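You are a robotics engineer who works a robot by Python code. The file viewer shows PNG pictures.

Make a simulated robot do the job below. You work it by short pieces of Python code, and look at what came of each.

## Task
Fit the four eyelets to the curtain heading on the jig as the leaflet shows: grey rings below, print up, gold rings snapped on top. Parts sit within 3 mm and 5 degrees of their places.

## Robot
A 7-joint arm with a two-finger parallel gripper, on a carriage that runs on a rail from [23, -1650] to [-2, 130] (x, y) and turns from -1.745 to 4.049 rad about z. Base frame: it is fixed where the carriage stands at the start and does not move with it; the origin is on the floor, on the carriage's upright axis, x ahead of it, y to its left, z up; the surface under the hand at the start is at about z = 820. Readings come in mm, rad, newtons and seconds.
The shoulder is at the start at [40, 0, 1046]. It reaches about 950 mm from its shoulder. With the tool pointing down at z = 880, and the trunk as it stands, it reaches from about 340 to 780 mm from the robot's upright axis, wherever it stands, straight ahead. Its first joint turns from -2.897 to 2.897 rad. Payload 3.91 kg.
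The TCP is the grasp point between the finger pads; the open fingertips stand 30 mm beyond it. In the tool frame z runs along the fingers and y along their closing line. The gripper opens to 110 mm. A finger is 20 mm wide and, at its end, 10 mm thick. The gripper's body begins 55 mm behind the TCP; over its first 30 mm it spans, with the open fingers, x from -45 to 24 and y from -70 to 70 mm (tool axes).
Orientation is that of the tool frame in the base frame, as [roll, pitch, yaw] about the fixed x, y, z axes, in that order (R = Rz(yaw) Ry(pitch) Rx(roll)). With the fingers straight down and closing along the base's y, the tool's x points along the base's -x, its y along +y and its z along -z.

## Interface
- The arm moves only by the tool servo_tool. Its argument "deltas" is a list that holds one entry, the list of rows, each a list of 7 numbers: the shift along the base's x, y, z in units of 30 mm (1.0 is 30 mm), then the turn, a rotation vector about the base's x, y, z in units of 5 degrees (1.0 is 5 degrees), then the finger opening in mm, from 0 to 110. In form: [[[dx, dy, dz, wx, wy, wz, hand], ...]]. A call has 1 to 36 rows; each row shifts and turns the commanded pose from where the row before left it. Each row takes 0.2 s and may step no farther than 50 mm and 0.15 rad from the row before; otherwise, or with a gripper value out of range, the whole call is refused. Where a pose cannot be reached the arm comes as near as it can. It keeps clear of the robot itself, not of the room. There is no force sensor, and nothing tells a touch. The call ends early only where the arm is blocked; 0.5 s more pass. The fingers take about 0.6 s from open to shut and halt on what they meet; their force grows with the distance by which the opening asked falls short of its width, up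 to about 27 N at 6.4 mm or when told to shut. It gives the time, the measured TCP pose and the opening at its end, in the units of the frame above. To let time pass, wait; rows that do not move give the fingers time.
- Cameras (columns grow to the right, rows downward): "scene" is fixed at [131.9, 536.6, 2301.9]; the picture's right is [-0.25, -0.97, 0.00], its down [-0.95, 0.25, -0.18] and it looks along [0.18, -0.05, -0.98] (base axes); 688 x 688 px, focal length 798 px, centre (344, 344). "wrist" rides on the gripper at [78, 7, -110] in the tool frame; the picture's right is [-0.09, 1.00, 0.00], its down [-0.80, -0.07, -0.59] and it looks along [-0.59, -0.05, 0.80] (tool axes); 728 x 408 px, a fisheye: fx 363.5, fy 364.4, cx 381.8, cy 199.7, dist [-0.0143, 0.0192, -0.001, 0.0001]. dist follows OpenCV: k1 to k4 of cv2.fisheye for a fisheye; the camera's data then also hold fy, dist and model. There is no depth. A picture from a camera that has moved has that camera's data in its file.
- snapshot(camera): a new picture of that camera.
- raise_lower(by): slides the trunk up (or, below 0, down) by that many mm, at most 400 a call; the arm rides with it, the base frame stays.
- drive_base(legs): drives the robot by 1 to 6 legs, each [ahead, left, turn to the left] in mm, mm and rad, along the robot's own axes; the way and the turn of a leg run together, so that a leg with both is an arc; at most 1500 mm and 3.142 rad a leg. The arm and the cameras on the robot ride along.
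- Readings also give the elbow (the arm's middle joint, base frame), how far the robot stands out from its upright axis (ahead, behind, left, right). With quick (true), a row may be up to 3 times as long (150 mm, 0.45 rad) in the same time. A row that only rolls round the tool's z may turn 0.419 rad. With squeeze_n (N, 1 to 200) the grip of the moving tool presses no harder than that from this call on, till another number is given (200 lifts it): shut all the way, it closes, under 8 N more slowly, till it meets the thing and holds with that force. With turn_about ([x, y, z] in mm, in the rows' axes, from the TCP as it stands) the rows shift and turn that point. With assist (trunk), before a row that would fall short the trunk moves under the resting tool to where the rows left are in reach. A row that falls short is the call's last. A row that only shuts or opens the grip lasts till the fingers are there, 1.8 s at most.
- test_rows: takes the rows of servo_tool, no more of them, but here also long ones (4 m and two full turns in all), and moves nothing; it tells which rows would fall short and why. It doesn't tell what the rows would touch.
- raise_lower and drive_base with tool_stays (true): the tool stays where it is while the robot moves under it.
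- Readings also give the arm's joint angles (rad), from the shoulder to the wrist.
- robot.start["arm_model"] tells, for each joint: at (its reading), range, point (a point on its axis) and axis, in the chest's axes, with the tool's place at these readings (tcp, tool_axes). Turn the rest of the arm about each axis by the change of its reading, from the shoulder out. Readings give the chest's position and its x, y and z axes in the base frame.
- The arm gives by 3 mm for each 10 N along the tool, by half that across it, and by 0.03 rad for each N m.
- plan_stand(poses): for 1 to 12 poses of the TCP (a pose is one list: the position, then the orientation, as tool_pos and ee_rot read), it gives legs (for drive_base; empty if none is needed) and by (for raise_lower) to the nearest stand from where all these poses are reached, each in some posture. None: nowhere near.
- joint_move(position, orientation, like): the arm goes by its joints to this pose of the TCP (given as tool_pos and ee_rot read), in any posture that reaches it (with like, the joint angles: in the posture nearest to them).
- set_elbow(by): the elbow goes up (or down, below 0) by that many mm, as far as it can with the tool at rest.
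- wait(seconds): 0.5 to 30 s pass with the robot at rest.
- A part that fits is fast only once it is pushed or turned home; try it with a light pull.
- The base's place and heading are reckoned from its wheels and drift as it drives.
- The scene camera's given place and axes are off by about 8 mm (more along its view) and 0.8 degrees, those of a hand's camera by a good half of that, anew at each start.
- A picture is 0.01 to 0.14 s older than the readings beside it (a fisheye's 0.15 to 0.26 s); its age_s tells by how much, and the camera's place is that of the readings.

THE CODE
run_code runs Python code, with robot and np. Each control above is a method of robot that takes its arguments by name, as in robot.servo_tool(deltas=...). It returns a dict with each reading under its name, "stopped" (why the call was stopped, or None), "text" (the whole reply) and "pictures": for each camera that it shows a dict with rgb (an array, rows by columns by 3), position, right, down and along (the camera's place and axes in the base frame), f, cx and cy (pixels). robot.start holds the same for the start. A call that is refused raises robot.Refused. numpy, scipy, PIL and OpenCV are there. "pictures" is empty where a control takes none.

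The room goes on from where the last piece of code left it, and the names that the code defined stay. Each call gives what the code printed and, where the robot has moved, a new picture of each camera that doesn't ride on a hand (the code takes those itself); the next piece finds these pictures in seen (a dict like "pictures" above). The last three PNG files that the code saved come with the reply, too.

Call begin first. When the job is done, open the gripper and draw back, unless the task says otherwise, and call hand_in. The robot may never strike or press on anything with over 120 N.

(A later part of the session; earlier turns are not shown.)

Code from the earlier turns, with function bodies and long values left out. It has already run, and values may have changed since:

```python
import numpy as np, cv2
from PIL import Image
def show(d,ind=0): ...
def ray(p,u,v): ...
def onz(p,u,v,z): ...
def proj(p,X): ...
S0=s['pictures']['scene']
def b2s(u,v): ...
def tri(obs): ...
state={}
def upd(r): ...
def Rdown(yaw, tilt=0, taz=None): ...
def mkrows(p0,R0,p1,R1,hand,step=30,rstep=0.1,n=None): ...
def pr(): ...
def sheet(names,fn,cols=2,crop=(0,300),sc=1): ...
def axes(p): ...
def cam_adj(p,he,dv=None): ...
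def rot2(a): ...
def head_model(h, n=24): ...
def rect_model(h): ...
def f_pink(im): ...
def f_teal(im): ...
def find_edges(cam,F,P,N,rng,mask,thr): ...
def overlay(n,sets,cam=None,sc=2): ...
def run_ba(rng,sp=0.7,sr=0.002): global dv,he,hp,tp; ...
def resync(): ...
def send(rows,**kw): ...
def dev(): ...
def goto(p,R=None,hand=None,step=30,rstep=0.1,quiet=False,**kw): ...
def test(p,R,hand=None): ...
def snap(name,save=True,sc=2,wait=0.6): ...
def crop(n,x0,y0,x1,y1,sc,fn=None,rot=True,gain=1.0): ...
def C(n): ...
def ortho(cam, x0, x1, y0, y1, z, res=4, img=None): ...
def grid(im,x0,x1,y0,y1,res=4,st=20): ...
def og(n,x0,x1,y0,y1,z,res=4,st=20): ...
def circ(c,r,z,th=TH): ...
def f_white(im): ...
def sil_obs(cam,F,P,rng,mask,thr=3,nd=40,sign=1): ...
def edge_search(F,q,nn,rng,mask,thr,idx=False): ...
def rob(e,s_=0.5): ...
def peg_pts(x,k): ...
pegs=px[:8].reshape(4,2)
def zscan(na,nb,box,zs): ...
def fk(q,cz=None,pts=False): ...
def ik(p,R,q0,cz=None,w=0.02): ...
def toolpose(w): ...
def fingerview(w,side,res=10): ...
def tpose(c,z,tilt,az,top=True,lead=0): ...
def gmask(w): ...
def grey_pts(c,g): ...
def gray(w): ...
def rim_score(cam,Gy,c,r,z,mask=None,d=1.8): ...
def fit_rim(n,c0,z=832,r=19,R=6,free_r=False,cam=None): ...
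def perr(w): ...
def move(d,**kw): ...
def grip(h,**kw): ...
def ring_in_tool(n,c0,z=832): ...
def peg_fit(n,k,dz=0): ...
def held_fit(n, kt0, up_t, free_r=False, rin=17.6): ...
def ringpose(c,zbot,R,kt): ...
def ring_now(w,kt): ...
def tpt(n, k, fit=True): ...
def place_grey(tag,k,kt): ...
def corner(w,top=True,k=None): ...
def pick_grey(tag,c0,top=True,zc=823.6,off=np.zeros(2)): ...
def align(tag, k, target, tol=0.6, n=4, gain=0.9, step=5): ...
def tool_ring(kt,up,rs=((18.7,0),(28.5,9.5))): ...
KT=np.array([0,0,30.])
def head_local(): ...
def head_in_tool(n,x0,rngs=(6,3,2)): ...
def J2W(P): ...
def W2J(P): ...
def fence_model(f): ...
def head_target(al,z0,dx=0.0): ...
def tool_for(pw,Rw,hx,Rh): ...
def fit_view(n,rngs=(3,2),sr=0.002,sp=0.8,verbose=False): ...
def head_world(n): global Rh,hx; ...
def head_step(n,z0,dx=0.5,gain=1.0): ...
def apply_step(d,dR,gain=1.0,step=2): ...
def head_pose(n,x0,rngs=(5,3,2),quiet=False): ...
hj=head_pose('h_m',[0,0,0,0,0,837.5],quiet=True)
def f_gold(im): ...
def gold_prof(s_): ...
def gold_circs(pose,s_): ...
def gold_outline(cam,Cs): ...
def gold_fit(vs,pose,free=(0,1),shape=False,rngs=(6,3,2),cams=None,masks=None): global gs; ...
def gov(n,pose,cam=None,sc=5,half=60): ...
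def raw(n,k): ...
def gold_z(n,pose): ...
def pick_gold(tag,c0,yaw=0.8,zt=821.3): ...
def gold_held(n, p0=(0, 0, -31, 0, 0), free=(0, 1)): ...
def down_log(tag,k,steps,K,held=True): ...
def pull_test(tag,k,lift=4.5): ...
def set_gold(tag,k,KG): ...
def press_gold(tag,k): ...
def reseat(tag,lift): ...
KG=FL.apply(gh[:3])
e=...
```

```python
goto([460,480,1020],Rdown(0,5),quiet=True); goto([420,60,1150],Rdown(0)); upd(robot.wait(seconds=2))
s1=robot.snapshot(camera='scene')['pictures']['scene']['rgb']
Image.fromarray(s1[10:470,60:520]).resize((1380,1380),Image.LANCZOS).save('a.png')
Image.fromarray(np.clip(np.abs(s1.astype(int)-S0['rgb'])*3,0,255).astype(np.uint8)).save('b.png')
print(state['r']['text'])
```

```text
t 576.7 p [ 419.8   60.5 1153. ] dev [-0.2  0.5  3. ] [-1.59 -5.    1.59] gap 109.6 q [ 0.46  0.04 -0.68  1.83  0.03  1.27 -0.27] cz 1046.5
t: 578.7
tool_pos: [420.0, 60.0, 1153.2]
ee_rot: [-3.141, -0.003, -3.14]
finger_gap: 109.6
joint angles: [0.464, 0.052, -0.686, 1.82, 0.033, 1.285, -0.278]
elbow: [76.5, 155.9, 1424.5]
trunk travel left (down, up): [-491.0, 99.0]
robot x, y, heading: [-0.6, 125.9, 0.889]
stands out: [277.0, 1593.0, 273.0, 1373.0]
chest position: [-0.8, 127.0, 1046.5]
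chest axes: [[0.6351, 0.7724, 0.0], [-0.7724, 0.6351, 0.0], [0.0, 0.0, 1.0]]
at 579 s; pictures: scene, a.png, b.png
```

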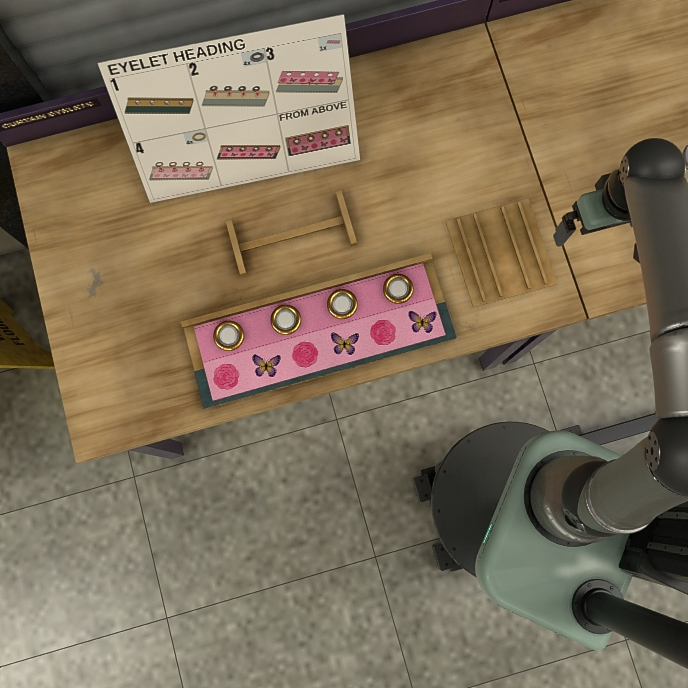

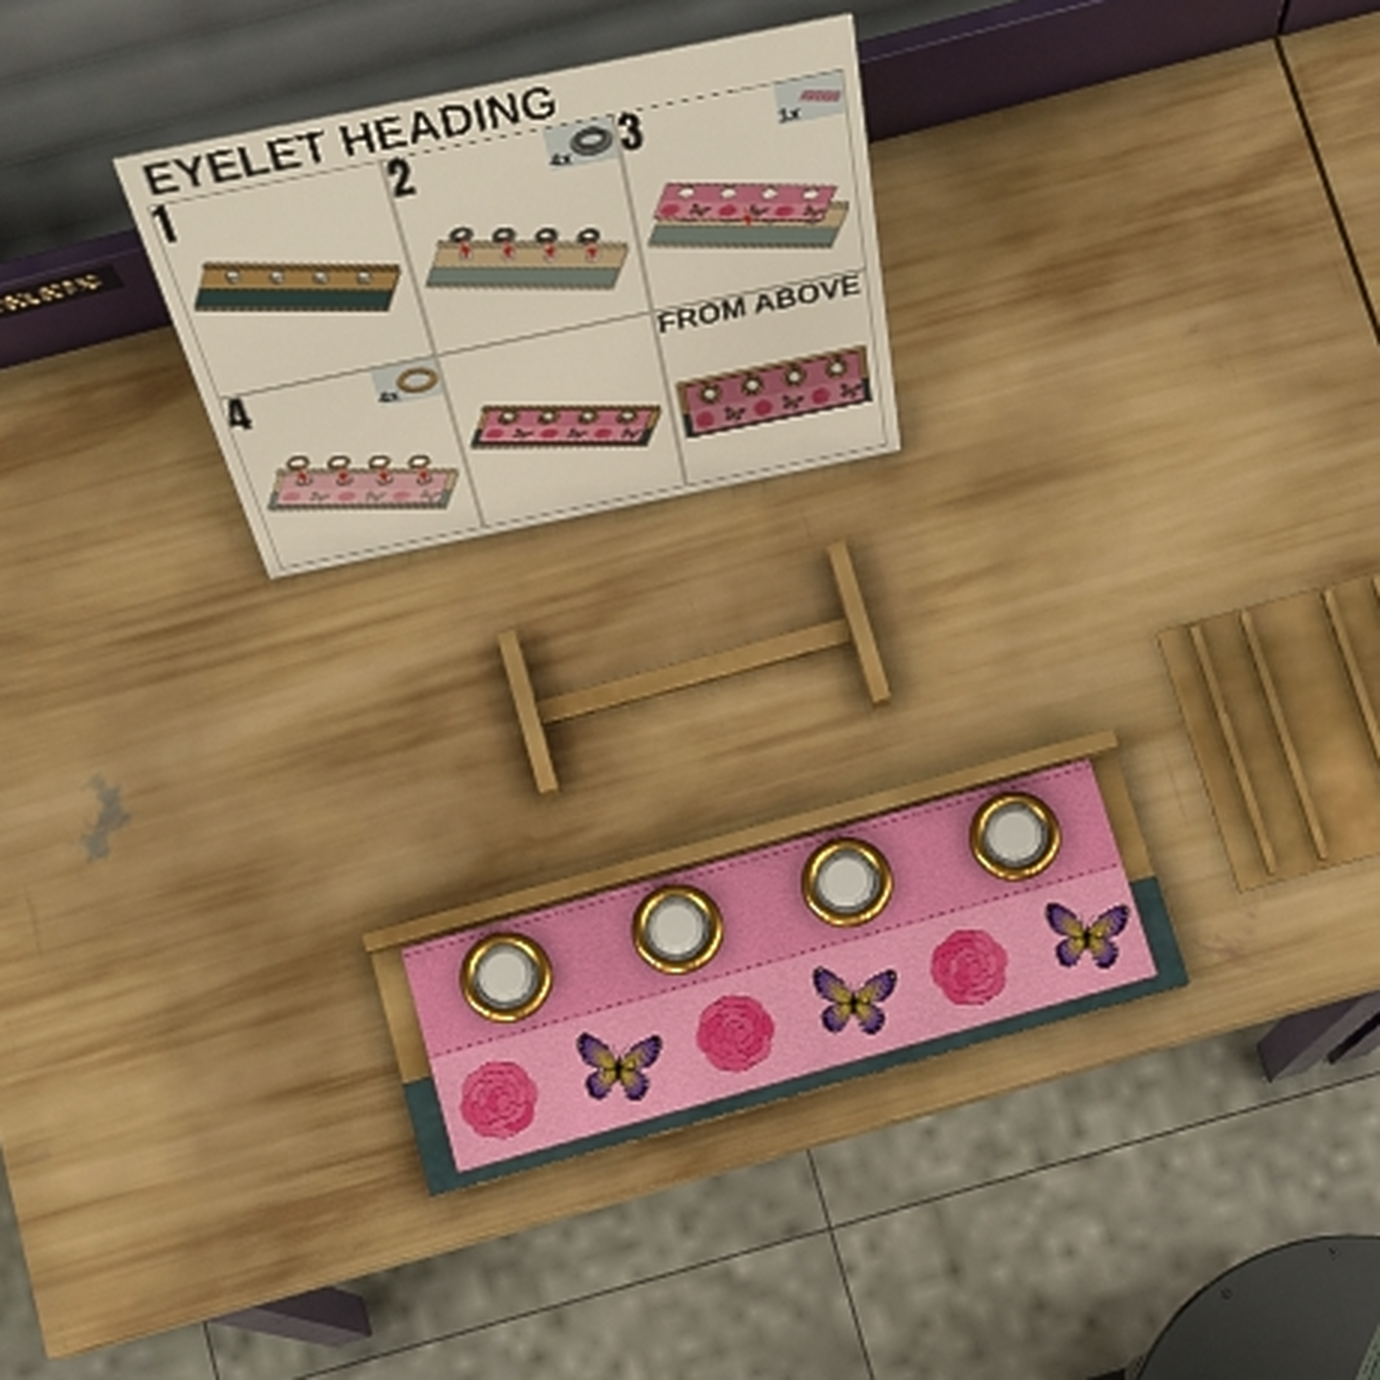

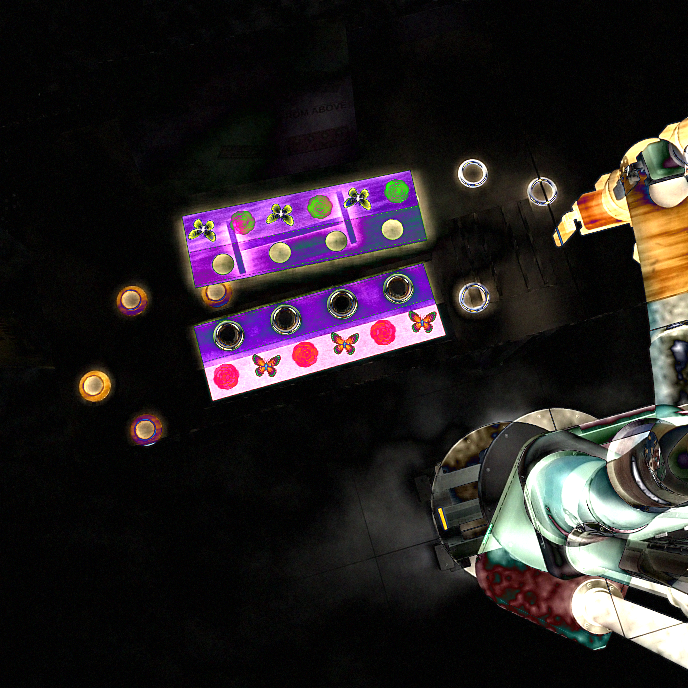

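Request:
hand_in()

```text
Handed in.
```

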